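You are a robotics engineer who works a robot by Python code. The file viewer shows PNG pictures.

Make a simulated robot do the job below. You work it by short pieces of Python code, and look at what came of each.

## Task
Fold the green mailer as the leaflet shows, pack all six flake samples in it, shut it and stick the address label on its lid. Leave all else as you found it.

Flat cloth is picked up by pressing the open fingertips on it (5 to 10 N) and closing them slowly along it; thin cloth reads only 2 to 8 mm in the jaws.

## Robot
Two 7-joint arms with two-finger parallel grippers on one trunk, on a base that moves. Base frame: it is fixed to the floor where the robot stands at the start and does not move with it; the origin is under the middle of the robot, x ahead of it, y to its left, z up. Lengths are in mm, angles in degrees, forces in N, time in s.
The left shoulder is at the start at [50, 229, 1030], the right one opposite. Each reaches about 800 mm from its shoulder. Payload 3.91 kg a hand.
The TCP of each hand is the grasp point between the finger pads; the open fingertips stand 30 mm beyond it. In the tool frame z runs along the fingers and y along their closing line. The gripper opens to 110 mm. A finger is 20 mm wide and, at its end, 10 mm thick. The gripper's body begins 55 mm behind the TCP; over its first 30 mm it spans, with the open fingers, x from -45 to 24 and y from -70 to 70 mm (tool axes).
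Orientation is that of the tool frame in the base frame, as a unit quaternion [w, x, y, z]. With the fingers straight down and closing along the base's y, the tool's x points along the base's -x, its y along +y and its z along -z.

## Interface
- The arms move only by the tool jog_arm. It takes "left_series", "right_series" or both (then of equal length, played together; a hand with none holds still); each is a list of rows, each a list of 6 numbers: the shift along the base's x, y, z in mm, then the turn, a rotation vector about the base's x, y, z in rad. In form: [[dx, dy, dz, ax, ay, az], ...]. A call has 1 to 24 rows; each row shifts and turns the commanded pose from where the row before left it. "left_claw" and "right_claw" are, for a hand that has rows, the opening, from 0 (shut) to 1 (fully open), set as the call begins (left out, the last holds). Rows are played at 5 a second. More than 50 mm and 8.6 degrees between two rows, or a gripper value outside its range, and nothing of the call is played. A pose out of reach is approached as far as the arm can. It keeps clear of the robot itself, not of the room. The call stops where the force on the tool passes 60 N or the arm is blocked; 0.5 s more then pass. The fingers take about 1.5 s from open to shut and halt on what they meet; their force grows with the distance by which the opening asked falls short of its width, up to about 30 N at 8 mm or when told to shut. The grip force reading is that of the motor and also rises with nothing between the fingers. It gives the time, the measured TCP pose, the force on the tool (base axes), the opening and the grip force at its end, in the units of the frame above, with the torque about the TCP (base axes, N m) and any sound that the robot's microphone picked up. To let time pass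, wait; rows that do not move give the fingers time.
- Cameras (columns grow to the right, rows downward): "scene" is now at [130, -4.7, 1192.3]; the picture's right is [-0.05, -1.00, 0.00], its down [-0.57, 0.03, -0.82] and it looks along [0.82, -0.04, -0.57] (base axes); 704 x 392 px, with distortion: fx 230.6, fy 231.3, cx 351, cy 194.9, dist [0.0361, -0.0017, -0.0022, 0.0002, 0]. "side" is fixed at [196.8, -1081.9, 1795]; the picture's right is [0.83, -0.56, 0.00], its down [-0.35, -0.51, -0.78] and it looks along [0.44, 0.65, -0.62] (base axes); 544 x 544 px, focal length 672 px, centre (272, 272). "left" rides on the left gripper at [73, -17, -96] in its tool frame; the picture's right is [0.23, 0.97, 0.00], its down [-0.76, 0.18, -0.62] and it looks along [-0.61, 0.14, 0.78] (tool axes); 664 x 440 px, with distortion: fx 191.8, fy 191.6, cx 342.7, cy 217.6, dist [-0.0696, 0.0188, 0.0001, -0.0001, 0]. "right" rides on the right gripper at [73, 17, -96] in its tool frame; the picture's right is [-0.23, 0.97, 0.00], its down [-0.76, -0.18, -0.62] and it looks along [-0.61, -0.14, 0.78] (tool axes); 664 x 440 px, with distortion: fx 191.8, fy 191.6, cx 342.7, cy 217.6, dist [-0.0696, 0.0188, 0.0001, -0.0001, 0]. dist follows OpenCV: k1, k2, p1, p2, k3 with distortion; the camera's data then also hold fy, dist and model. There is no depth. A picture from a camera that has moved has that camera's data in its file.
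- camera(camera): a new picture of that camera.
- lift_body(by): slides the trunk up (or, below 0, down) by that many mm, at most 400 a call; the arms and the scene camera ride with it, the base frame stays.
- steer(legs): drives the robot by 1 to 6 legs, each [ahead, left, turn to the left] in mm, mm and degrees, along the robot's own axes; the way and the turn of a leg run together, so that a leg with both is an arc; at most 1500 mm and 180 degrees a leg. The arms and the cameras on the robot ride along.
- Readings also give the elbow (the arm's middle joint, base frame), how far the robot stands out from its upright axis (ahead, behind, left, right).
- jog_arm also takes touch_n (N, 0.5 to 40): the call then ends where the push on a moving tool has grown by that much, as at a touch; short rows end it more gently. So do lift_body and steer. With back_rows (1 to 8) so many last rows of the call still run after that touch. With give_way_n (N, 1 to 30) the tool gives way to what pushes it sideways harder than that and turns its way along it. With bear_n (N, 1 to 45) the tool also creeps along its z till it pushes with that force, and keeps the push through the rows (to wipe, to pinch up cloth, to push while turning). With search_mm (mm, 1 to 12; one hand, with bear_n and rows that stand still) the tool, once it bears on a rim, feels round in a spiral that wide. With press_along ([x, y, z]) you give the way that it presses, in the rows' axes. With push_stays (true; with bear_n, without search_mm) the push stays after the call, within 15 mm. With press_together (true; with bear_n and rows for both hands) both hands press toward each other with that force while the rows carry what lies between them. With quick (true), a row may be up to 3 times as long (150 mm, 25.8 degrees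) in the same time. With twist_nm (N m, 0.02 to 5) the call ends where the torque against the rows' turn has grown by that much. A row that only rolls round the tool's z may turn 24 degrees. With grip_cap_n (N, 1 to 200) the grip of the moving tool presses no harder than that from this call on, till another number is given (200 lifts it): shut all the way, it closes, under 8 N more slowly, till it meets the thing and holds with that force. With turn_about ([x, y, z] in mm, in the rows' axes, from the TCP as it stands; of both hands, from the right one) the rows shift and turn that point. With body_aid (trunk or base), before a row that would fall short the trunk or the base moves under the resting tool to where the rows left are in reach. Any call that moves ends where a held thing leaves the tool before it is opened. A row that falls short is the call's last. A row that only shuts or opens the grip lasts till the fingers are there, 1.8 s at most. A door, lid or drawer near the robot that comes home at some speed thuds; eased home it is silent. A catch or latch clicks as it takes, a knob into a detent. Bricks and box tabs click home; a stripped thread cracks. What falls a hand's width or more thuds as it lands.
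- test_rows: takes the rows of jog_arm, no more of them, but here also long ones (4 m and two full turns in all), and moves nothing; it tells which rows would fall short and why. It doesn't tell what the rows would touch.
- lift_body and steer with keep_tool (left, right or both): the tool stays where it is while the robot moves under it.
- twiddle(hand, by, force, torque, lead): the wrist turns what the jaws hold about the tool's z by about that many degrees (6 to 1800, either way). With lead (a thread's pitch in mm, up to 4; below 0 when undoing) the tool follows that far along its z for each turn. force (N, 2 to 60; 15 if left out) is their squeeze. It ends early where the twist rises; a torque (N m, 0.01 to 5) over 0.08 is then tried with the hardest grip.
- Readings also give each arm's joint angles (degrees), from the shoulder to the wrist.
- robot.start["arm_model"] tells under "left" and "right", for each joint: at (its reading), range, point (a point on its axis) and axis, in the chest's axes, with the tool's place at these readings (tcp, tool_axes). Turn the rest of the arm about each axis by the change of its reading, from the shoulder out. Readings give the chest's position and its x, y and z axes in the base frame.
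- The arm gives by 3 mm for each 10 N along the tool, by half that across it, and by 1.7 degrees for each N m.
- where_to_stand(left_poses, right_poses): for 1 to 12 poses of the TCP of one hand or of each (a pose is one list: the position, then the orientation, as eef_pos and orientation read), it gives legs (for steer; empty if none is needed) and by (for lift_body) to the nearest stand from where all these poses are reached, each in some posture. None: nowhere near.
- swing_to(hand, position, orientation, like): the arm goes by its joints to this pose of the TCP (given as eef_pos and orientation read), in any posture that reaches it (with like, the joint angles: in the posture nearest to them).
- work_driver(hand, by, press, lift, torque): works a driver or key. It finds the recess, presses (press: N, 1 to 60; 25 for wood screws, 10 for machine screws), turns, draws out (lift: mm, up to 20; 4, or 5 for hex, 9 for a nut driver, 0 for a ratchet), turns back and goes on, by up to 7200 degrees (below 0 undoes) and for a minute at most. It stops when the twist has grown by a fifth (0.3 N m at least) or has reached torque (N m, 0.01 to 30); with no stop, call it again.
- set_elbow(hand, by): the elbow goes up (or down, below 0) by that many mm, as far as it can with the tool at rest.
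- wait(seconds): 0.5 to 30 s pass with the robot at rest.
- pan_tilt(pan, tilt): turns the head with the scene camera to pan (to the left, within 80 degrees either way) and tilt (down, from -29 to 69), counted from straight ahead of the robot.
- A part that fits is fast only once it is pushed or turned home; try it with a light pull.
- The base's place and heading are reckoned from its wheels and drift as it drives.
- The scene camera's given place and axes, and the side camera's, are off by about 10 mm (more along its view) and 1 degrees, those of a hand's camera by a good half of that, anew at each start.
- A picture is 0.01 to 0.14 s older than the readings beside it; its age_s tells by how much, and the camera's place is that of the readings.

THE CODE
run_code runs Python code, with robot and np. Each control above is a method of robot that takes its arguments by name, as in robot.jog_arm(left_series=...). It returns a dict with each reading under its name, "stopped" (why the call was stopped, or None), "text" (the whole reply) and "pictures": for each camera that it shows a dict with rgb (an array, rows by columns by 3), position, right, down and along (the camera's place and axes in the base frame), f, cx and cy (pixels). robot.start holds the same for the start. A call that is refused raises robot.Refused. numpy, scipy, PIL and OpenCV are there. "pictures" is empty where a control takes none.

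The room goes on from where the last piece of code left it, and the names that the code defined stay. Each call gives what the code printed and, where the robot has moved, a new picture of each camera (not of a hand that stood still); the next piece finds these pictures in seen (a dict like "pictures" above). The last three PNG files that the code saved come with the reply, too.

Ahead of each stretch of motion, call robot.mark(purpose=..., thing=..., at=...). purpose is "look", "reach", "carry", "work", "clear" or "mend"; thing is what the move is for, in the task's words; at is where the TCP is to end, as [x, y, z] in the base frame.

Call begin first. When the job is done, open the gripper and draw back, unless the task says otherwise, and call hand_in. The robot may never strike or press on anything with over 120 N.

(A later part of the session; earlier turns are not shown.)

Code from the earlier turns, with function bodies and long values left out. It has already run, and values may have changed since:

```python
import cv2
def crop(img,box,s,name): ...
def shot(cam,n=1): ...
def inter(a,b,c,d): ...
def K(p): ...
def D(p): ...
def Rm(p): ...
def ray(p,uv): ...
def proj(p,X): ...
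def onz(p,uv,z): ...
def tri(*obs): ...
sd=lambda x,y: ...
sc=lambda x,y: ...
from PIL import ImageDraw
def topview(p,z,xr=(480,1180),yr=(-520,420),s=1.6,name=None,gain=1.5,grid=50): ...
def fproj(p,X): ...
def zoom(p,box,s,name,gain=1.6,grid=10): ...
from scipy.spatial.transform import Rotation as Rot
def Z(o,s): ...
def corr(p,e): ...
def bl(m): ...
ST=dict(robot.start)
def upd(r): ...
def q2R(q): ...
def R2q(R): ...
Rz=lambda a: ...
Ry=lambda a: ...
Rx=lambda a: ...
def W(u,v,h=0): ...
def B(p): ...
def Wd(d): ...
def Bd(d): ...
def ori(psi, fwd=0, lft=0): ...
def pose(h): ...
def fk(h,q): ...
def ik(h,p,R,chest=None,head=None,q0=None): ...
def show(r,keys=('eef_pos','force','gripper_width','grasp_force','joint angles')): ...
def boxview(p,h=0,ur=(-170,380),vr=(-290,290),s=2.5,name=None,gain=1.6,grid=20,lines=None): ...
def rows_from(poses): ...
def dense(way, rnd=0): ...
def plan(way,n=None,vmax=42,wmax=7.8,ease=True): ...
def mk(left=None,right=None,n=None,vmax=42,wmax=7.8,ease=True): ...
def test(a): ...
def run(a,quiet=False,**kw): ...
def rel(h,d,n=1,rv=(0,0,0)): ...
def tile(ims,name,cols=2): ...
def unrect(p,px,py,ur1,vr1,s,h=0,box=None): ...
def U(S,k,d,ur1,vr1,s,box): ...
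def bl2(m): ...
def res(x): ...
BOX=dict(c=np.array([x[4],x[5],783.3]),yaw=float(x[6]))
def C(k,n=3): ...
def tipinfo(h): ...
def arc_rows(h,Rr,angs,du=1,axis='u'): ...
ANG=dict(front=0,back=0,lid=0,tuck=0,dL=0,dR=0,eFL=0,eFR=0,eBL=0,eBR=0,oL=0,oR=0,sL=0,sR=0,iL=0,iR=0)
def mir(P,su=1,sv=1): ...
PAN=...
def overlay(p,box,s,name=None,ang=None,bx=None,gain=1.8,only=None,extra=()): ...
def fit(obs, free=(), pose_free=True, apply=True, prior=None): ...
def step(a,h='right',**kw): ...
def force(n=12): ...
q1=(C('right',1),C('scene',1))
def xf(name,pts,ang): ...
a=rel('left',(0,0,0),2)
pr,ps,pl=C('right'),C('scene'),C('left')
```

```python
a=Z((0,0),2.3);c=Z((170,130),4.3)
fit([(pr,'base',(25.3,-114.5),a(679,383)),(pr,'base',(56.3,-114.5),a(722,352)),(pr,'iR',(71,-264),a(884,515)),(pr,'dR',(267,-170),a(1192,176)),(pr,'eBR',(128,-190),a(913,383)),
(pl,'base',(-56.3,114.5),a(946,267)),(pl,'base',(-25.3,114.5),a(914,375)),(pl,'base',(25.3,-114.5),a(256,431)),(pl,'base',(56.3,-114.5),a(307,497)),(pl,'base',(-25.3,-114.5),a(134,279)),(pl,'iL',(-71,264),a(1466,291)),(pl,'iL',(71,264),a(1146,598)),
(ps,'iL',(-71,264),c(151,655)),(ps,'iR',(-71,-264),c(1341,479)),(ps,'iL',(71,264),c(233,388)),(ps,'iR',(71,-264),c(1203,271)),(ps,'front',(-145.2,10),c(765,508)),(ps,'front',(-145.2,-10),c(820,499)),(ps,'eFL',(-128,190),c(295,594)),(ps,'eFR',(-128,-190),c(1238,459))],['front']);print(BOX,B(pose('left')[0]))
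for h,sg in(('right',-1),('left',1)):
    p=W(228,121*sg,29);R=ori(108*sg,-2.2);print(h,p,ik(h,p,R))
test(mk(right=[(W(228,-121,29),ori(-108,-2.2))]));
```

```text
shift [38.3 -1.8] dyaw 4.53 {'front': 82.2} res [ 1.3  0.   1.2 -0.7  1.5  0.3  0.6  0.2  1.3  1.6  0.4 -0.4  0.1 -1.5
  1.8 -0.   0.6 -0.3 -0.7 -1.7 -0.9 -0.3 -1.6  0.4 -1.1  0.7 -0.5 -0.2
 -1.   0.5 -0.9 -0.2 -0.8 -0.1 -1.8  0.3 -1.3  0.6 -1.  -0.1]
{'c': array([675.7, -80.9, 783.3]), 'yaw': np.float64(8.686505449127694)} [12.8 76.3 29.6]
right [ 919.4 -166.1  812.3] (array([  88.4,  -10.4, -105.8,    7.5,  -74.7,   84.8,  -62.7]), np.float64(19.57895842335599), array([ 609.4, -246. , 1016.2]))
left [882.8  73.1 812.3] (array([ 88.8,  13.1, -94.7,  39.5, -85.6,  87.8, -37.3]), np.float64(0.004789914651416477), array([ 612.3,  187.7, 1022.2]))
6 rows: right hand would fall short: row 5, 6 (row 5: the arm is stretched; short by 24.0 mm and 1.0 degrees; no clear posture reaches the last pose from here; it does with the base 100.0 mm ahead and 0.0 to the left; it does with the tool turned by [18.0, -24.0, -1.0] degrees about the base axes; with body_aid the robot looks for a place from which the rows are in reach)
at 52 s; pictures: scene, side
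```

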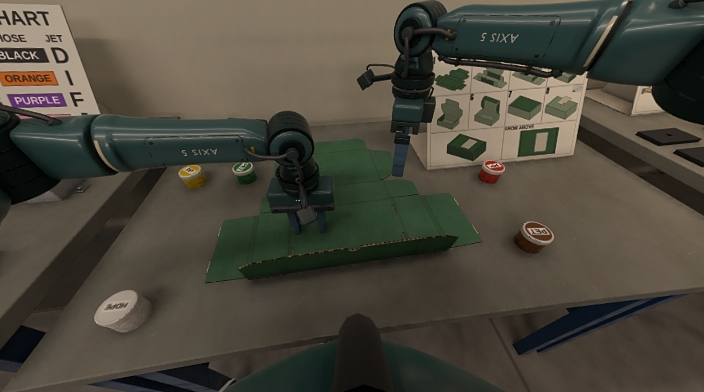

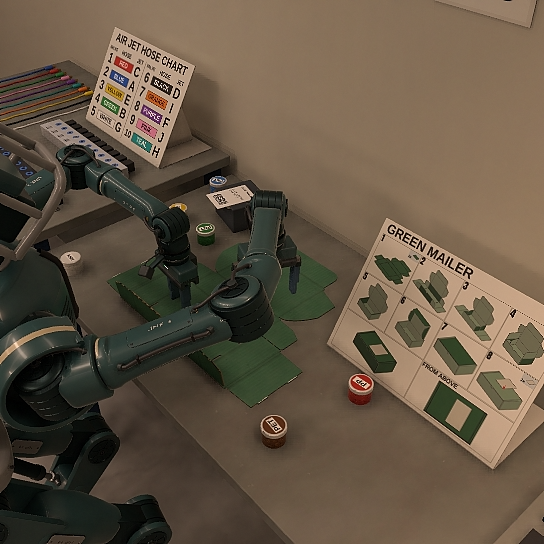

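```python
def hand_parts(h,w):
    sg=-1 if h=='left' else 1;I=np.eye(3);parts={}
    def bx(x0,x1,y0,y1,z0,z1): return('b',np.array([(x0+x1)/2,(y0+y1)/2,(z0+z1)/2]),np.abs([(x1-x0)/2,(y1-y0)/2,(z1-z0)/2]),I)
    for s_,n in((1,'p'),(-1,'m')):
        parts['tip'+n]=bx(-10,10,s_*w/2,s_*(w/2+10),6,30);parts['fin'+n]=bx(-10,10,s_*w/2,s_*(w/2+16),-55,6)
    parts['body']=bx(-45,24,-70,70,-85,-55);parts['hous']=bx(-45,27,-64,64,-120,-85)
    al=np.array([-0.61,-0.14*sg,0.78]);rt=np.array([-0.23*sg,0.97,0]);dn=np.cross(al,rt)
    parts['cam']=('b',np.array([73,17*sg,-96])-al*(22 if h=='left' else 10),np.array([17,17,17.]),np.array([rt,dn,al]).T)
    parts['stalk']=('c',np.array([80,18*sg,-112.]),np.array([25,5*sg,-135.]),9)
    parts['wrist']=('c',np.array([0,0,-135.]),np.array([0,0,-190.]),42)
    return parts
def sdf(part,X):
    if part[0]=='b':
        q=np.abs((X-part[1])@part[3])-part[2];return np.linalg.norm(np.maximum(q,0),axis=1)+np.minimum(q.max(1),0)
    a,b,r=part[1:];t=np.clip((X-a)@(b-a)/((b-a)@(b-a)),0,1);return np.linalg.norm(X-a-t[:,None]*(b-a),axis=1)-r
def part_pts(part,n=5):
    if part[0]=='b':
        g=np.linspace(-1,1,n);G=np.array(np.meshgrid(g,g,g)).reshape(3,-1).T;G=G[np.abs(G).max(1)==1];return part[1]+(G*part[2])@part[3].T
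    a,b,r=part[1:];rs=np.random.RandomState(0).randn(60,3);rs/=np.linalg.norm(rs,axis=1)[:,None];return np.concatenate([a+(b-a)*t+r*rs for t in(0,.5,1)])
from matplotlib.path import Path as MPath
```

```text
Traceback (most recent call last):
  File "code34", line 21, in <module>
    from matplotlib.path import Path as MPath
ModuleNotFoundError: No module named 'matplotlib'
at 52 s; pictures: none, as the robot has not moved
```

```python
def poly_pts(poly,st=6):
    P=np.array(poly,np.float32);out=[np.linspace(a,b,max(2,int(np.linalg.norm(b-a)/3))) for a,b in zip(P,np.roll(P,-1,0))]
    g=[(u,v) for u in np.arange(P[:,0].min(),P[:,0].max(),st) for v in np.arange(P[:,1].min(),P[:,1].max(),st) if cv2.pointPolygonTest(P,(float(u),float(v)),False)>0]
    X=np.concatenate(out+[np.array(g).reshape(-1,2)]);return np.c_[X,np.full(len(X),-1.2)]
PP={n:poly_pts(PAN[n][3]) for n in PAN}
def cyl(c,r,z0,z1): return np.array([[c[0]+q*r*np.cos(t),c[1]+q*r*np.sin(t),z] for t in np.linspace(0,6.28,16) for z in np.linspace(z0,z1,4) for q in(.4,1)])
JARS=dict(white=(523,252),yellow=(838,303),green=(850,178),blue=(998,365),red=(841,-445),brown=(652,-421))
def quad(a,b,c,d,n=12): a,b,c,d=map(np.array,(a,b,c,d));return np.array([(a*(1-s)+b*s)*(1-t)+(d*(1-s)+c*s)*t for s in np.linspace(0,1,n) for t in np.linspace(0,1,n)],float)
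def obstacles():
    o={'jar_'+k:cyl(v,25,781,822) for k,v in JARS.items()}
    o['disp']=np.concatenate([quad((925,160,z),(1035,150,z),(1045,270,z),(935,280,z)) for z in(790,820,856)])
    o['leaf']=quad((876,-292,781),(910,-650,781),(1010,-640,1030),(975,-283,1030),20)
    return o
def clear(hp,ang=None,thr=12,skip=(),bx=None):
    # hp: {hand:(p,R,w)} -> list of (dist,hand,part,other)
    ang={**ANG,**(ang or {})};bx=bx or BOX;out=[]
    ob={n:bx['c']+Rz(bx['yaw']).apply(xf(n,PP[n],ang)) for n in PAN};ob.update(obstacles())
    HP={h:hand_parts(h,v[2]) for h,v in hp.items()}
    for h,(p,R,w) in hp.items():
        o2=dict(ob)
        if h=='left' and 'right' in hp:
            for n,pt in HP['right'].items(): o2['R.'+n]=hp['right'][0]+hp['right'][1].apply(part_pts(pt,7))
        for on,X in o2.items():
            if on in skip: continue
            Xl=R.inv().apply(X-p)
            if np.linalg.norm(Xl-[0,0,-90],axis=1).min()>190: continue
            for n,pt in HP[h].items():
                d=sdf(pt,Xl).min()
                if d<thr: out.append((round(float(d),1),h[0],n,on))
        for n,pt in HP[h].items():
            d=(p+R.apply(part_pts(pt,2)))[:,2].min()-781
            if d<thr and not n.startswith('tip'): out.append((round(float(d),1),h[0],n,'table'))
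    return sorted(out)
def sweep(a,w0=None,w1=None,angf=None,thr=8,skip=(),ignore=None):
    st={h:[*pose(h)] for h in('left','right')};N=len(next(v for k,v in a.items() if k.endswith('series')));best={}
    for i in range(N+1):
        hp={}
        for h in st:
            if i and h+'_series' in a:
                row=a[h+'_series'][i-1];st[h]=[st[h][0]+row[:3],Rot.from_rotvec(row[3:])*st[h][1]]
            wa=ST[h+'_gripper_width'];wb=(w1 or {}).get(h,wa);w=wa+np.clip(wb-wa,-14*i,14*i)
            hp[h]=(*st[h],w)
        for d,*k in clear(hp,angf(i/N) if angf else None,thr,skip):
            k=tuple(k)
            if ignore and ignore(*k): continue
            if k not in best or d<best[k][0]: best[k]=(d,i)
    print('clearance:',[(v[0],*k,'row%d'%v[1]) for k,v in sorted(best.items(),key=lambda t:t[1][0])][:14])
def draw_hands(im,p,box,s):
    d=ImageDraw.Draw(im)
    for h in('left','right'):
        P,R=pose(h)
        for n,pt in hand_parts(h,ST[h+'_gripper_width']).items():
            uv=((fproj(p,P+R.apply(part_pts(pt,2)))+.5-box[:2])*s).astype(np.float32);hull=cv2.convexHull(uv)[:,0]
            d.line([tuple(q) for q in np.r_[hull,hull[:1]].tolist()],fill='cyan')
    return im
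draw_hands(zoom(ps,(240,0,470,250),5,None,2.2),ps,(240,0,470,250),5).save('a.png')
pd=C('side');draw_hands(zoom(pd,(120,180,330,330),7,None,2.5),pd,(120,180,330,330),7).save('b.png')
for k,px in dict(white=(122,303),yellow=(191,170),green=(243,167),red=(493,166),brown=(537,233)).items(): print(k,onz(ps,px,821))
```

```text
white [519.9 248.8 821. ]
yellow [835.3 301.6 821. ]
green [846.5 179.2 821. ]
red [ 838.2 -445.4  821. ]
brown [ 636.3 -436.   821. ]
at 52 s; pictures: a.png, b.png
```

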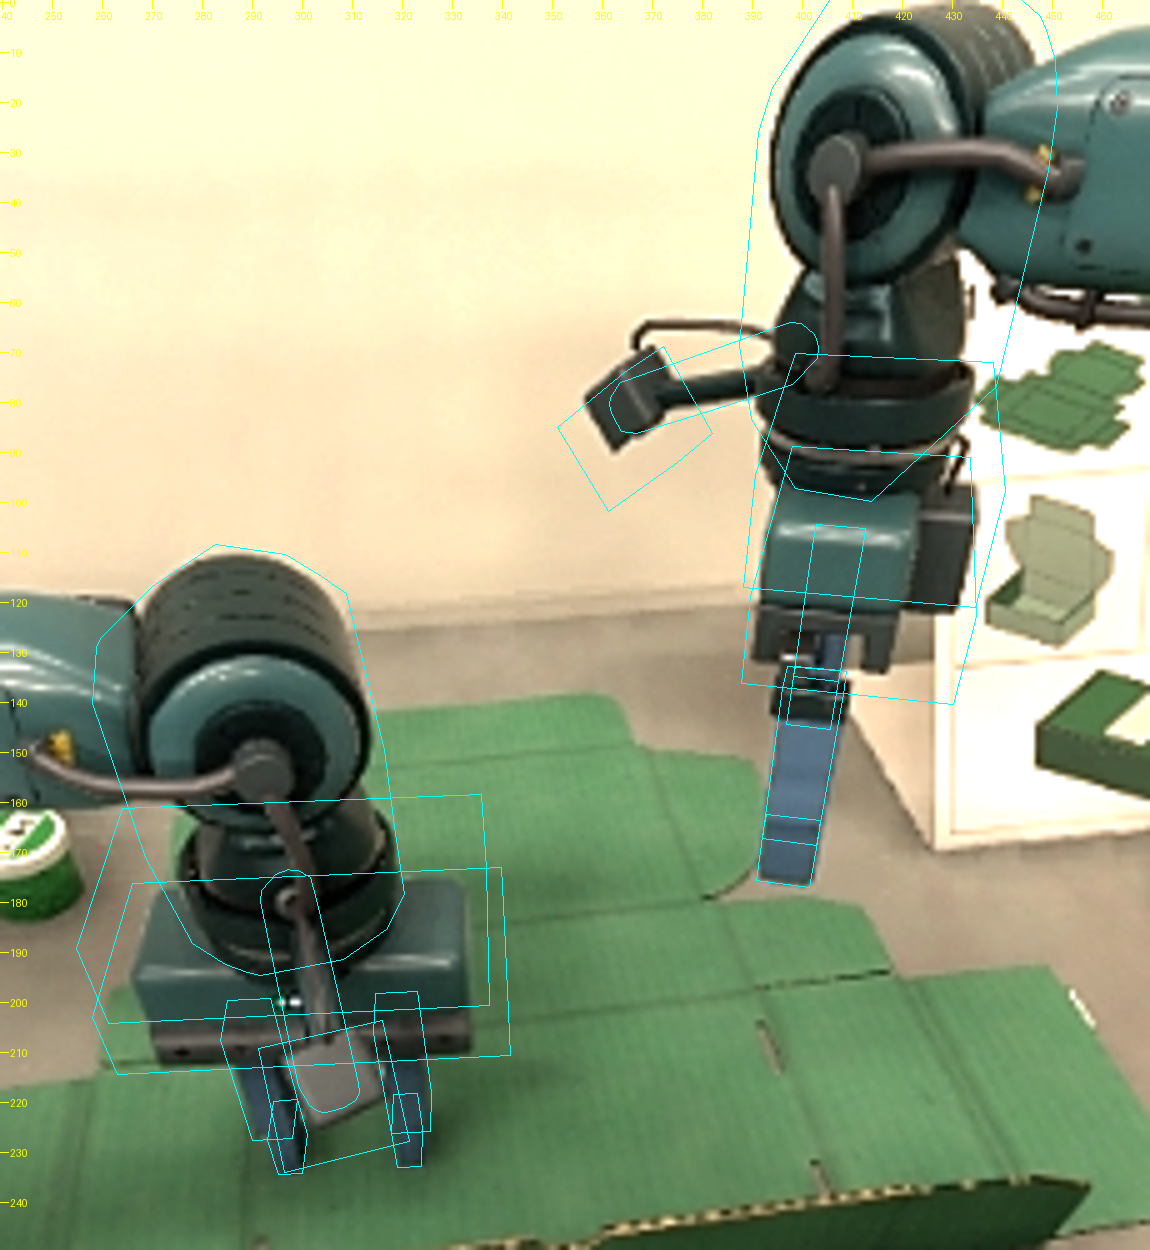

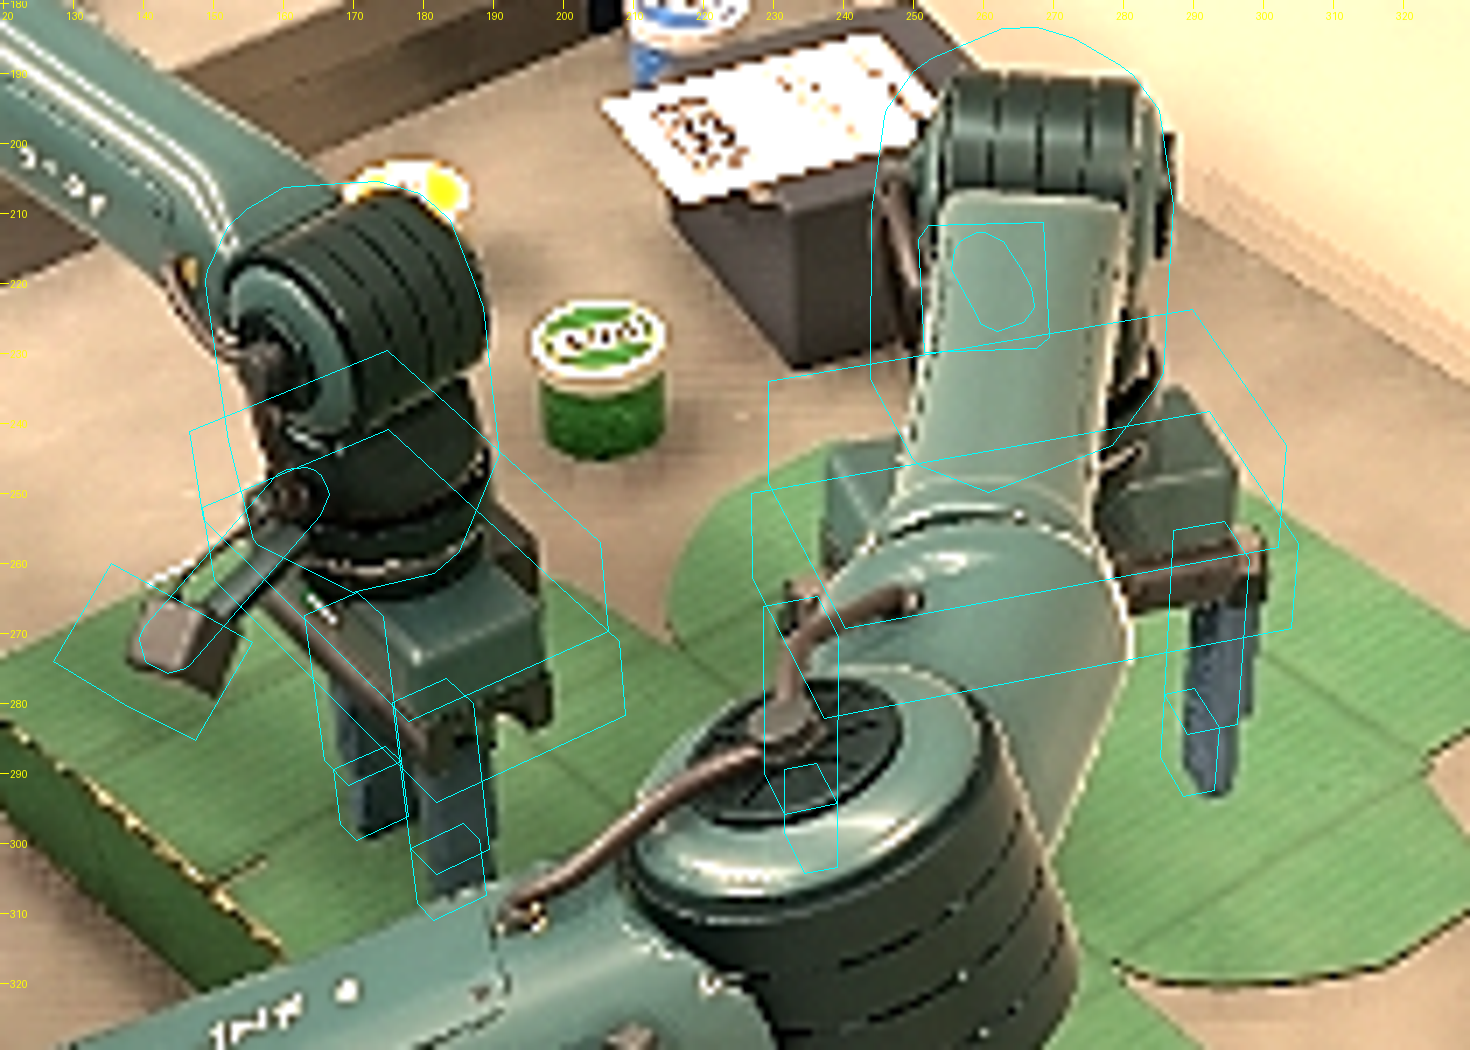

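```python
JARS.update(white=(520,249),yellow=(835,302),green=(846,179),red=(838,-445),brown=(636,-436))
def hand_parts(h,w):
    sg=-1 if h=='left' else 1;I=np.eye(3);parts={}
    def bx(x0,x1,y0,y1,z0,z1): return('b',np.array([(x0+x1)/2,(y0+y1)/2,(z0+z1)/2]),np.abs([(x1-x0)/2,(y1-y0)/2,(z1-z0)/2]),I)
    for s_,n in((1,'p'),(-1,'m')):
        parts['tip'+n]=bx(-10,10,s_*w/2,s_*(w/2+10),6,30);parts['fin'+n]=bx(-11,11,s_*w/2,s_*(w/2+16),-62,6)
    parts['body']=bx(-24,24,-63,63,-102,-55);parts['rear']=bx(-45,-24,-38,38,-102,-60)
    al=np.array([-0.61,-0.14*sg,0.78]);rt=np.array([-0.23*sg,0.97,0]);dn=np.cross(al,rt)
    parts['cam']=('b',np.array([80,18*sg,-108.]),np.array([15,15,15.]),np.array([rt,dn,al]).T)
    parts['stalk']=('c',np.array([80,18*sg,-115.]),np.array([25,5*sg,-125.]),10)
    parts['wrist']=('c',np.array([0,0,-120.]),np.array([0,0,-190.]),41)
    return parts
nrm=np.array([np.cos(np.radians(18.4)),np.sin(np.radians(18.4)),0])
Rhook=ori(108.4)*Rx(-2.2)
pT=np.array([277.7,138,0])+nrm*(5-55)
a=mk(left=[(W(25,90,75),ori(5)),(W(*(pT+[-20,0,70])),ori(95)),(W(*(pT+[0,0,48])),Rhook)],right=[(W(10,-130,120),ori(-95)),(W(-5,-110,100),ori(-90)),(W(-5,-15,60),ori(-90)),(W(-5,-10,42),ori(-90))])
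test(a);sweep(a,w1=dict(left=110,right=70),thr=25)
```

```text
17 rows: every row is in reach
clearance: [(0.7, 'l', 'tipm', 'base', 'row0'), (0.7, 'l', 'tipp', 'base', 'row0'), (13.2, 'l', 'tipp', 'oL', 'row0'), (13.2, 'r', 'tipm', 'base', 'row17'), (13.2, 'r', 'tipp', 'base', 'row17'), (17.5, 'l', 'tipm', 'dL', 'row17'), (21.3, 'l', 'tipp', 'dL', 'row17'), (21.3, 'l', 'tipp', 'lid', 'row17'), (24.7, 'l', 'finm', 'base', 'row0'), (24.7, 'l', 'finp', 'base', 'row0')]
at 52 s; pictures: scene, side
```

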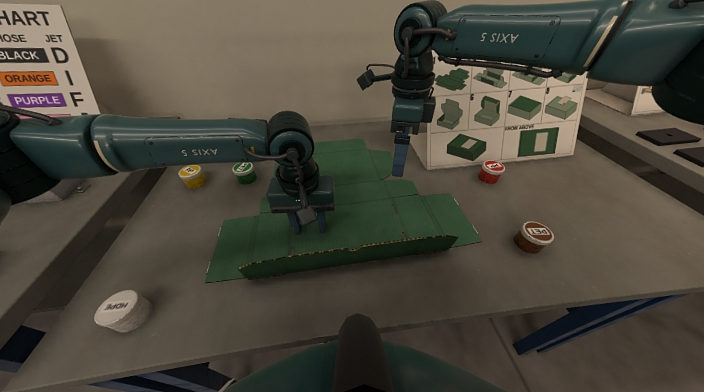

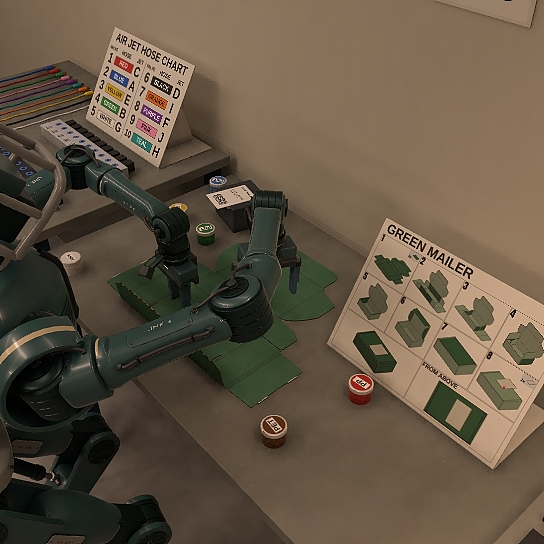

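```python
robot.mark(purpose='reach',thing='lid and back wall of the mailer',at=W(*(pT+[0,0,48])).tolist())
r=run(a,left_claw=1.0,right_claw=0.64,quiet=True)
def hold(h,N=28,d=16):
    r=run(rel(h,(0,0,-d),int(np.ceil(d/2))),touch_n=5,quiet=True)
    r=run(rel(h,(0,0,0),3),bear_n=N,push_stays=True,quiet=True);return r
r=hold('right');show(r);print(tipinfo('left'))
pl,ps=C('left'),C('scene')
boxview(pl,ur=(130,380),vr=(0,250),s=5,name='a.png',lines=[PAN[n][3]+PAN[n][3][:1] for n in PAN],grid=10)
```

```text
t 59.7 stopped None
  left B [226.9 122.1  41.4] F [-0.1  0.3 -0.9] w 109.9 g 0.1 q [90, 15, -94, 42, -85, 88, -36]
  right B [ -6.6 -11.2  29.1] F [-2.3 -4.2 28.4] w 70.3 g 0.0 q [100, 14, -106, 98, -82, 75, -17]
  | right joints allow a turn about the tool's z of: [190.0, -150.0]
[array([278. , 139. ,   9.5]), array([174. , 103.8,  13.3])]
at 60 s; pictures: scene, right, left, side, a.png
```

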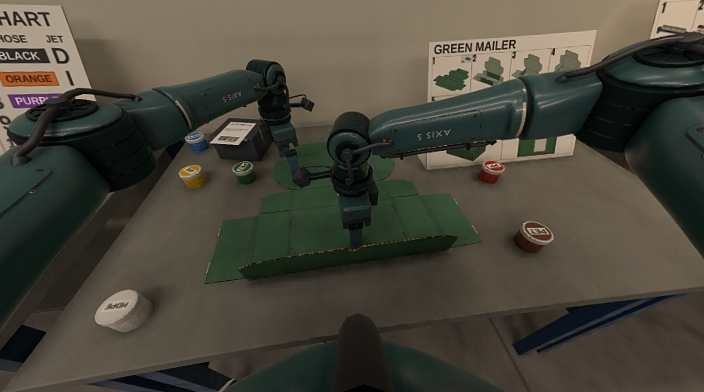

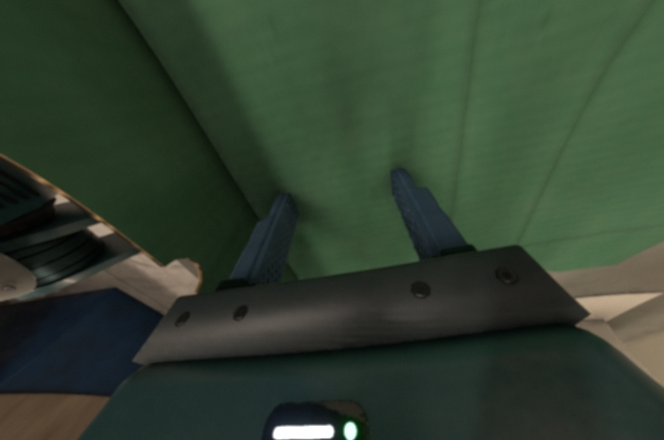

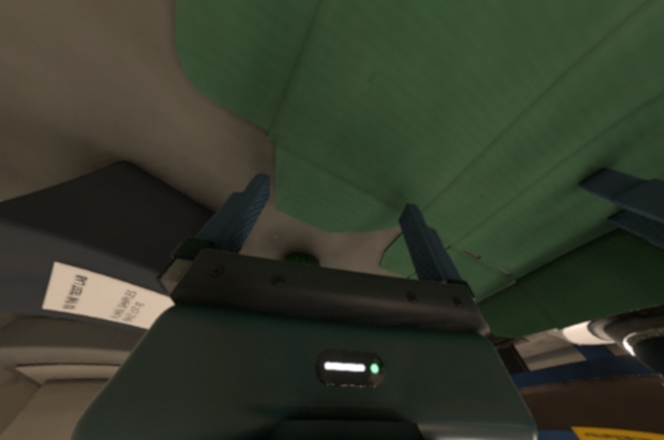

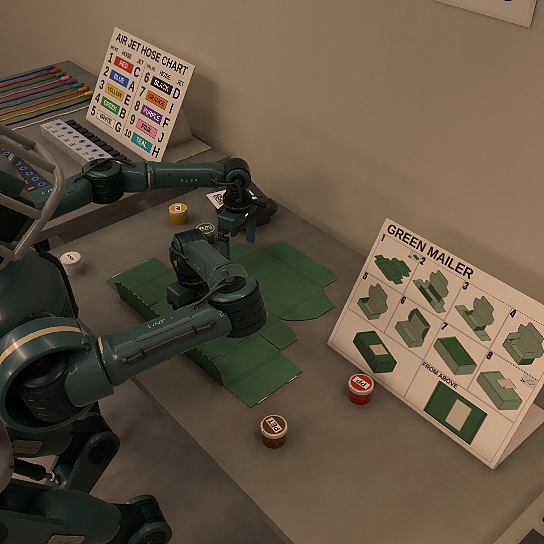

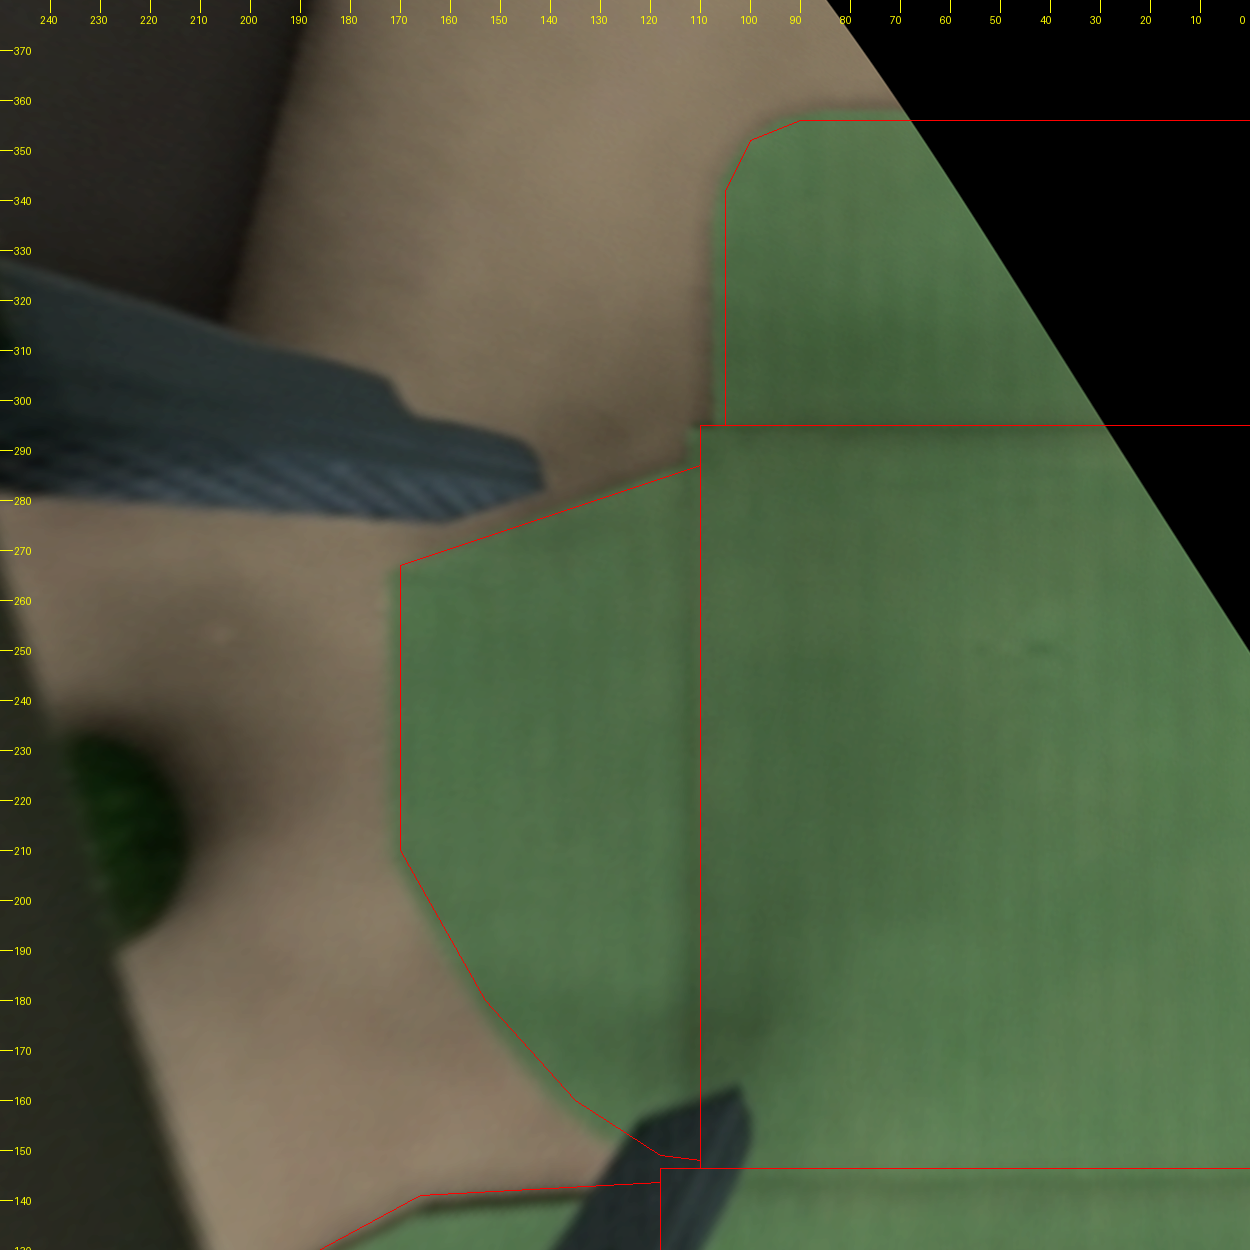

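```python
a=mk(left=[(W(*(pT+[0,0,34])),Rhook)],n=3); a['left_series']+=rel('left',(0,0,-8),10)['left_series']
r=step(a,'left',touch_n=2.5)
robot.mark(purpose='work',thing='back wall of the mailer (fold up)',at=W(125,122,205).tolist())
def pdir(t): return list(map(float,Wd(-Ry(-t).apply(nrm))))
r=step(rel('left',-3*nrm,3),'left',bear_n=4.5,press_along=pdir(0))
r=step(arc_rows('left',201,[0,.6,1.8,3.5],du=-1),'left',bear_n=4.5,press_along=pdir(2))
if np.linalg.norm(r['left_force'])>2.5: r=step(arc_rows('left',201,[3.5,6,9,12,15],du=-1),'left',bear_n=4,press_along=pdir(9))
pl,ps,pd=C('left'),C('scene'),C('side')
overlay(pd,(90,170,350,420),5,'a.png',dict(back=15));overlay(pl,(100,0,664,310),2.6,'b.png',dict(back=15))
```

```text
t 63.1 stopped in row 13 (left hand): the force on the tool changed by as much as was asked; the commanded pose now lies on the row's line, as far along as the tool got tip [array([281.8, 138.9,  -3.3]), array([177.5, 104.6,   0.5])] F [-1.2 -0.3 -1. ] T [-0.02, 0.0, -0.01]
t 63.9 None tip [array([278.5, 136. ,  -2.9]), array([174.1, 101.9,   0.7])] F [ 2.7 -0.5  0.1] T [-0.01, -0.1, -0.06]
t 64.9 None tip [array([278.5, 136.8,  10.2]), array([174.2, 102.2,  13.4])] F [ 4.9 -0.5  0.3] T [0.01, -0.09, -0.06]
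t 66.2 None tip [array([270.4, 138.6,  49.3]), array([166.1, 104. ,  52.5])] F [ 4.2 -0.6 -0.8] T [0.01, -0.11, -0.09]
at 66 s; pictures: scene, left, side, a.png, b.png
```

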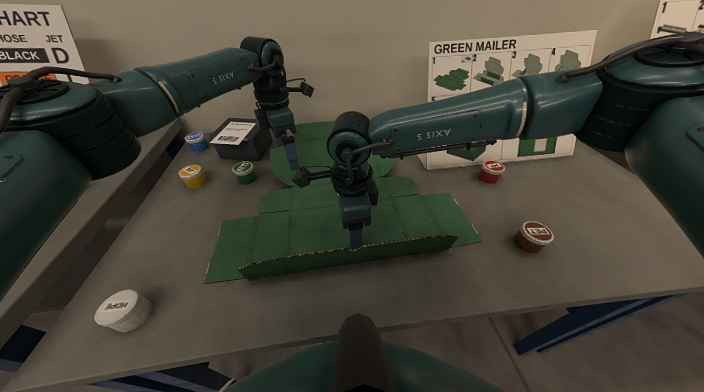

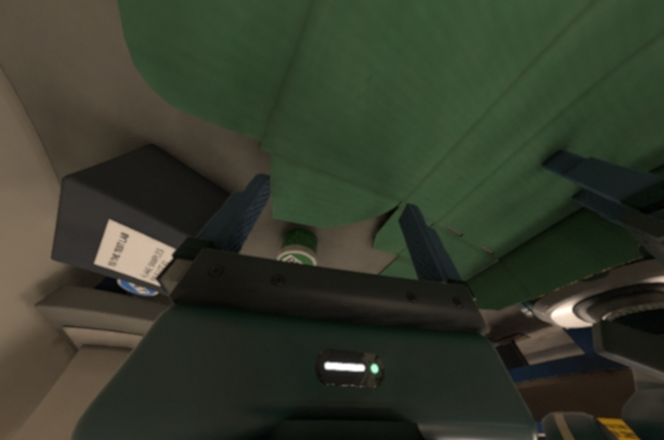

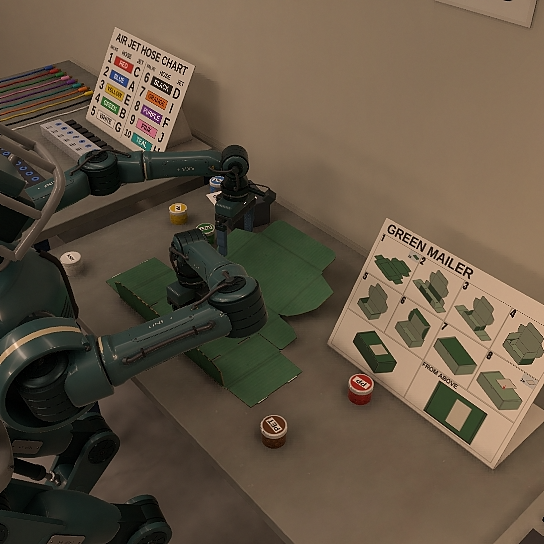

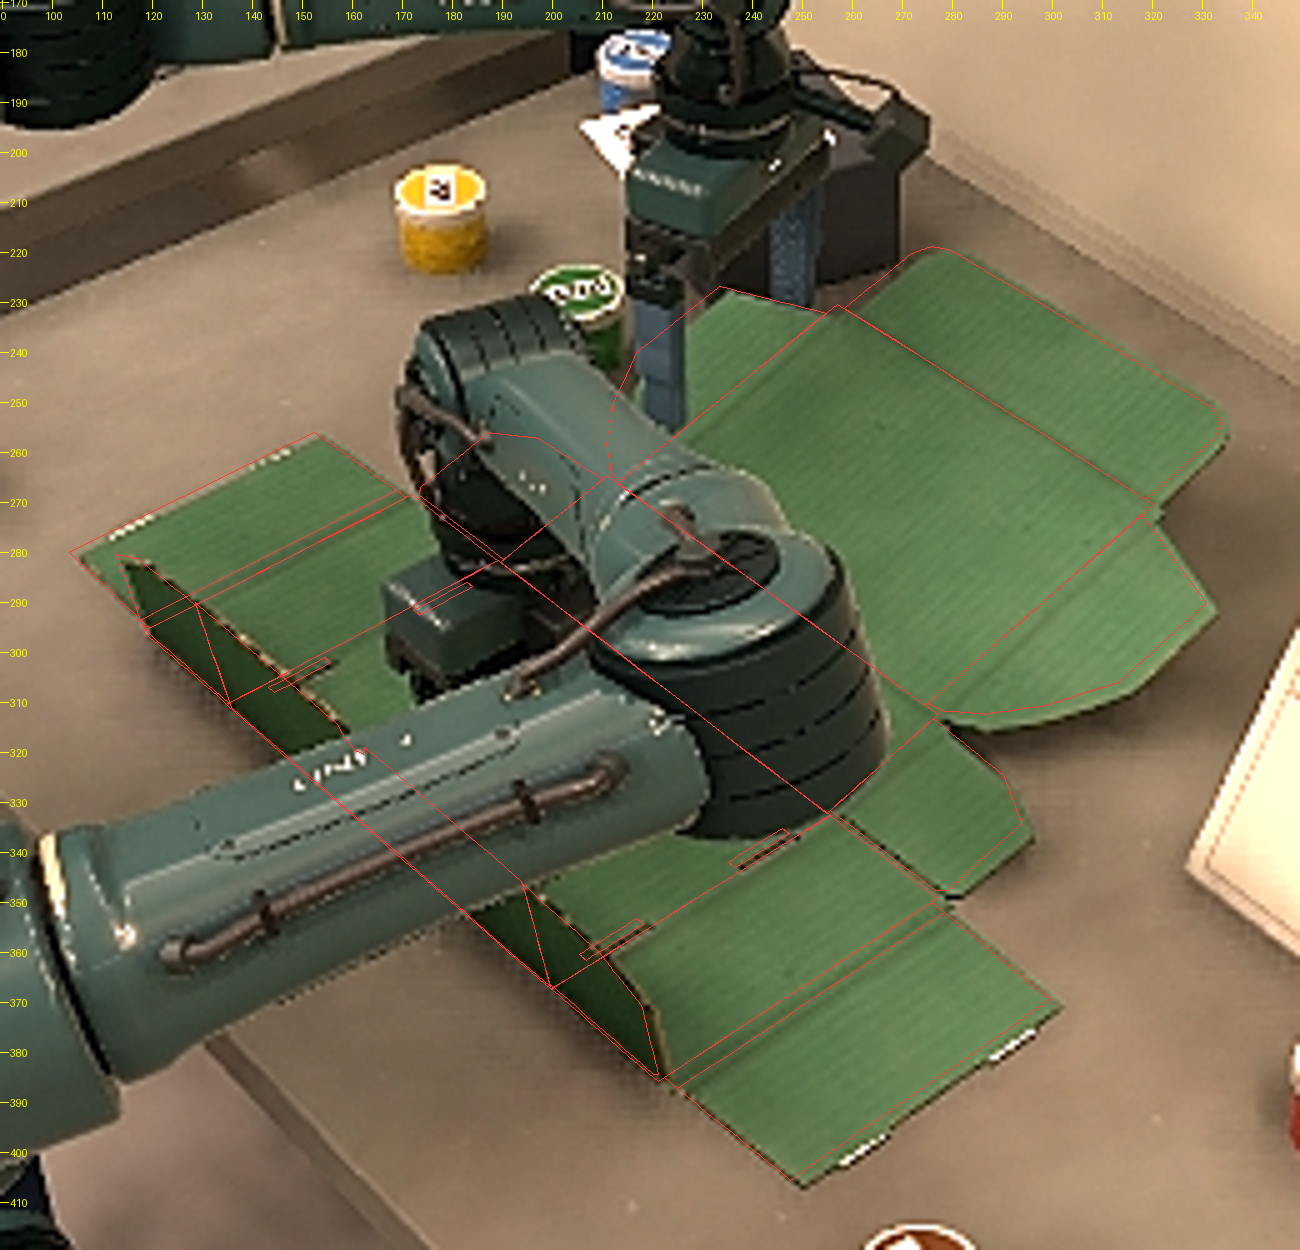

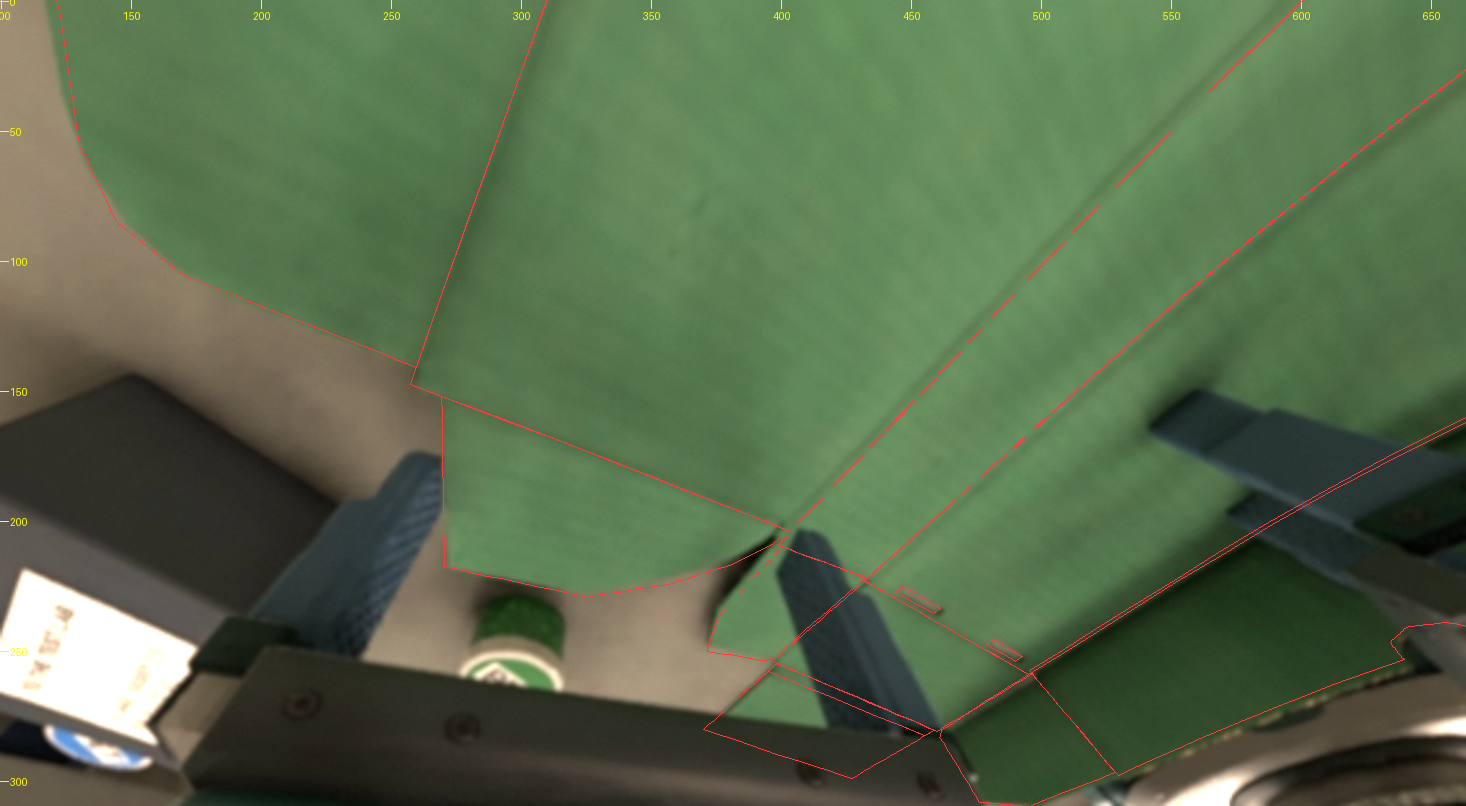

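```python
a=arc_rows('left',201,np.linspace(15,72,12),du=-1);test(a);sweep(a,angf=lambda t:dict(back=15+57*t),thr=25)
for t0,t1,P in[(15,32,3.5),(32,50,3),(50,70,2.5)]:
    r=step(arc_rows('left',200,np.linspace(t0,t1,5),du=-1),'left',bear_n=P,press_along=pdir((t0+t1)/2+3))
    tp=tipinfo('left')[0];print('chord',np.hypot(tp[0]-77.3,tp[2]+1),np.degrees(np.arctan2(tp[2]+1,tp[0]-77.3)))
    if np.hypot(tp[0]-77.3,tp[2]+1)<188: break
pl,ps,pd=C('left'),C('scene'),C('side')
overlay(pd,(90,130,350,420),4.5,'a.png',dict(back=70));overlay(pl,(100,0,664,310),2.6,'b.png',dict(back=70));overlay(ps,(190,30,500,300),4.5,'c.png',dict(back=70))
```

```text
11 rows: every row is in reach
clearance: [(-0.6, 'l', 'tipm', 'dL', 'row6'), (0.3, 'r', 'tipm', 'base', 'row0'), (0.3, 'r', 'tipp', 'base', 'row0'), (19.2, 'l', 'tipm', 'lid', 'row0'), (19.2, 'l', 'finm', 'dL', 'row11'), (19.7, 'l', 'finm', 'lid', 'row11'), (22.7, 'r', 'finm', 'front', 'row0'), (23.8, 'l', 'finm', 'tuck', 'row11'), (24.2, 'l', 'body', 'tuck', 'row11'), (24.3, 'r', 'finm', 'base', 'row0'), (24.3, 'r', 'finp', 'base', 'row0'), (24.5, 'l', 'tipm', 'tuck', 'row11'), (24.7, 'r', 'body', 'front', 'row0')]
t 67.4 None tip [array([241.8, 136.1, 101.3]), array([137.5, 101.7, 104.9])] F [ 0.1 -0.4  0.5] T [-0.02, 0.01, 0.0]
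chord 193.76323444849297 31.88343312870434
t 68.6 None tip [array([198.6, 133.7, 145.3]), array([ 94.2,  99.3, 148.9])] F [0.  0.9 0.4] T [0.0, 0.0, 0.0]
chord 190.0615628338244 50.35244727877692
t 69.9 None tip [array([136.2, 133.3, 175.8]), array([ 31.9,  98.9, 179.4])] F [-0.3  0.1 -0.5] T [0.0, 0.02, -0.01]
chord 186.39441212183868 71.57972176642845
at 70 s; pictures: scene, left, side, a.png, b.png, c.png
```

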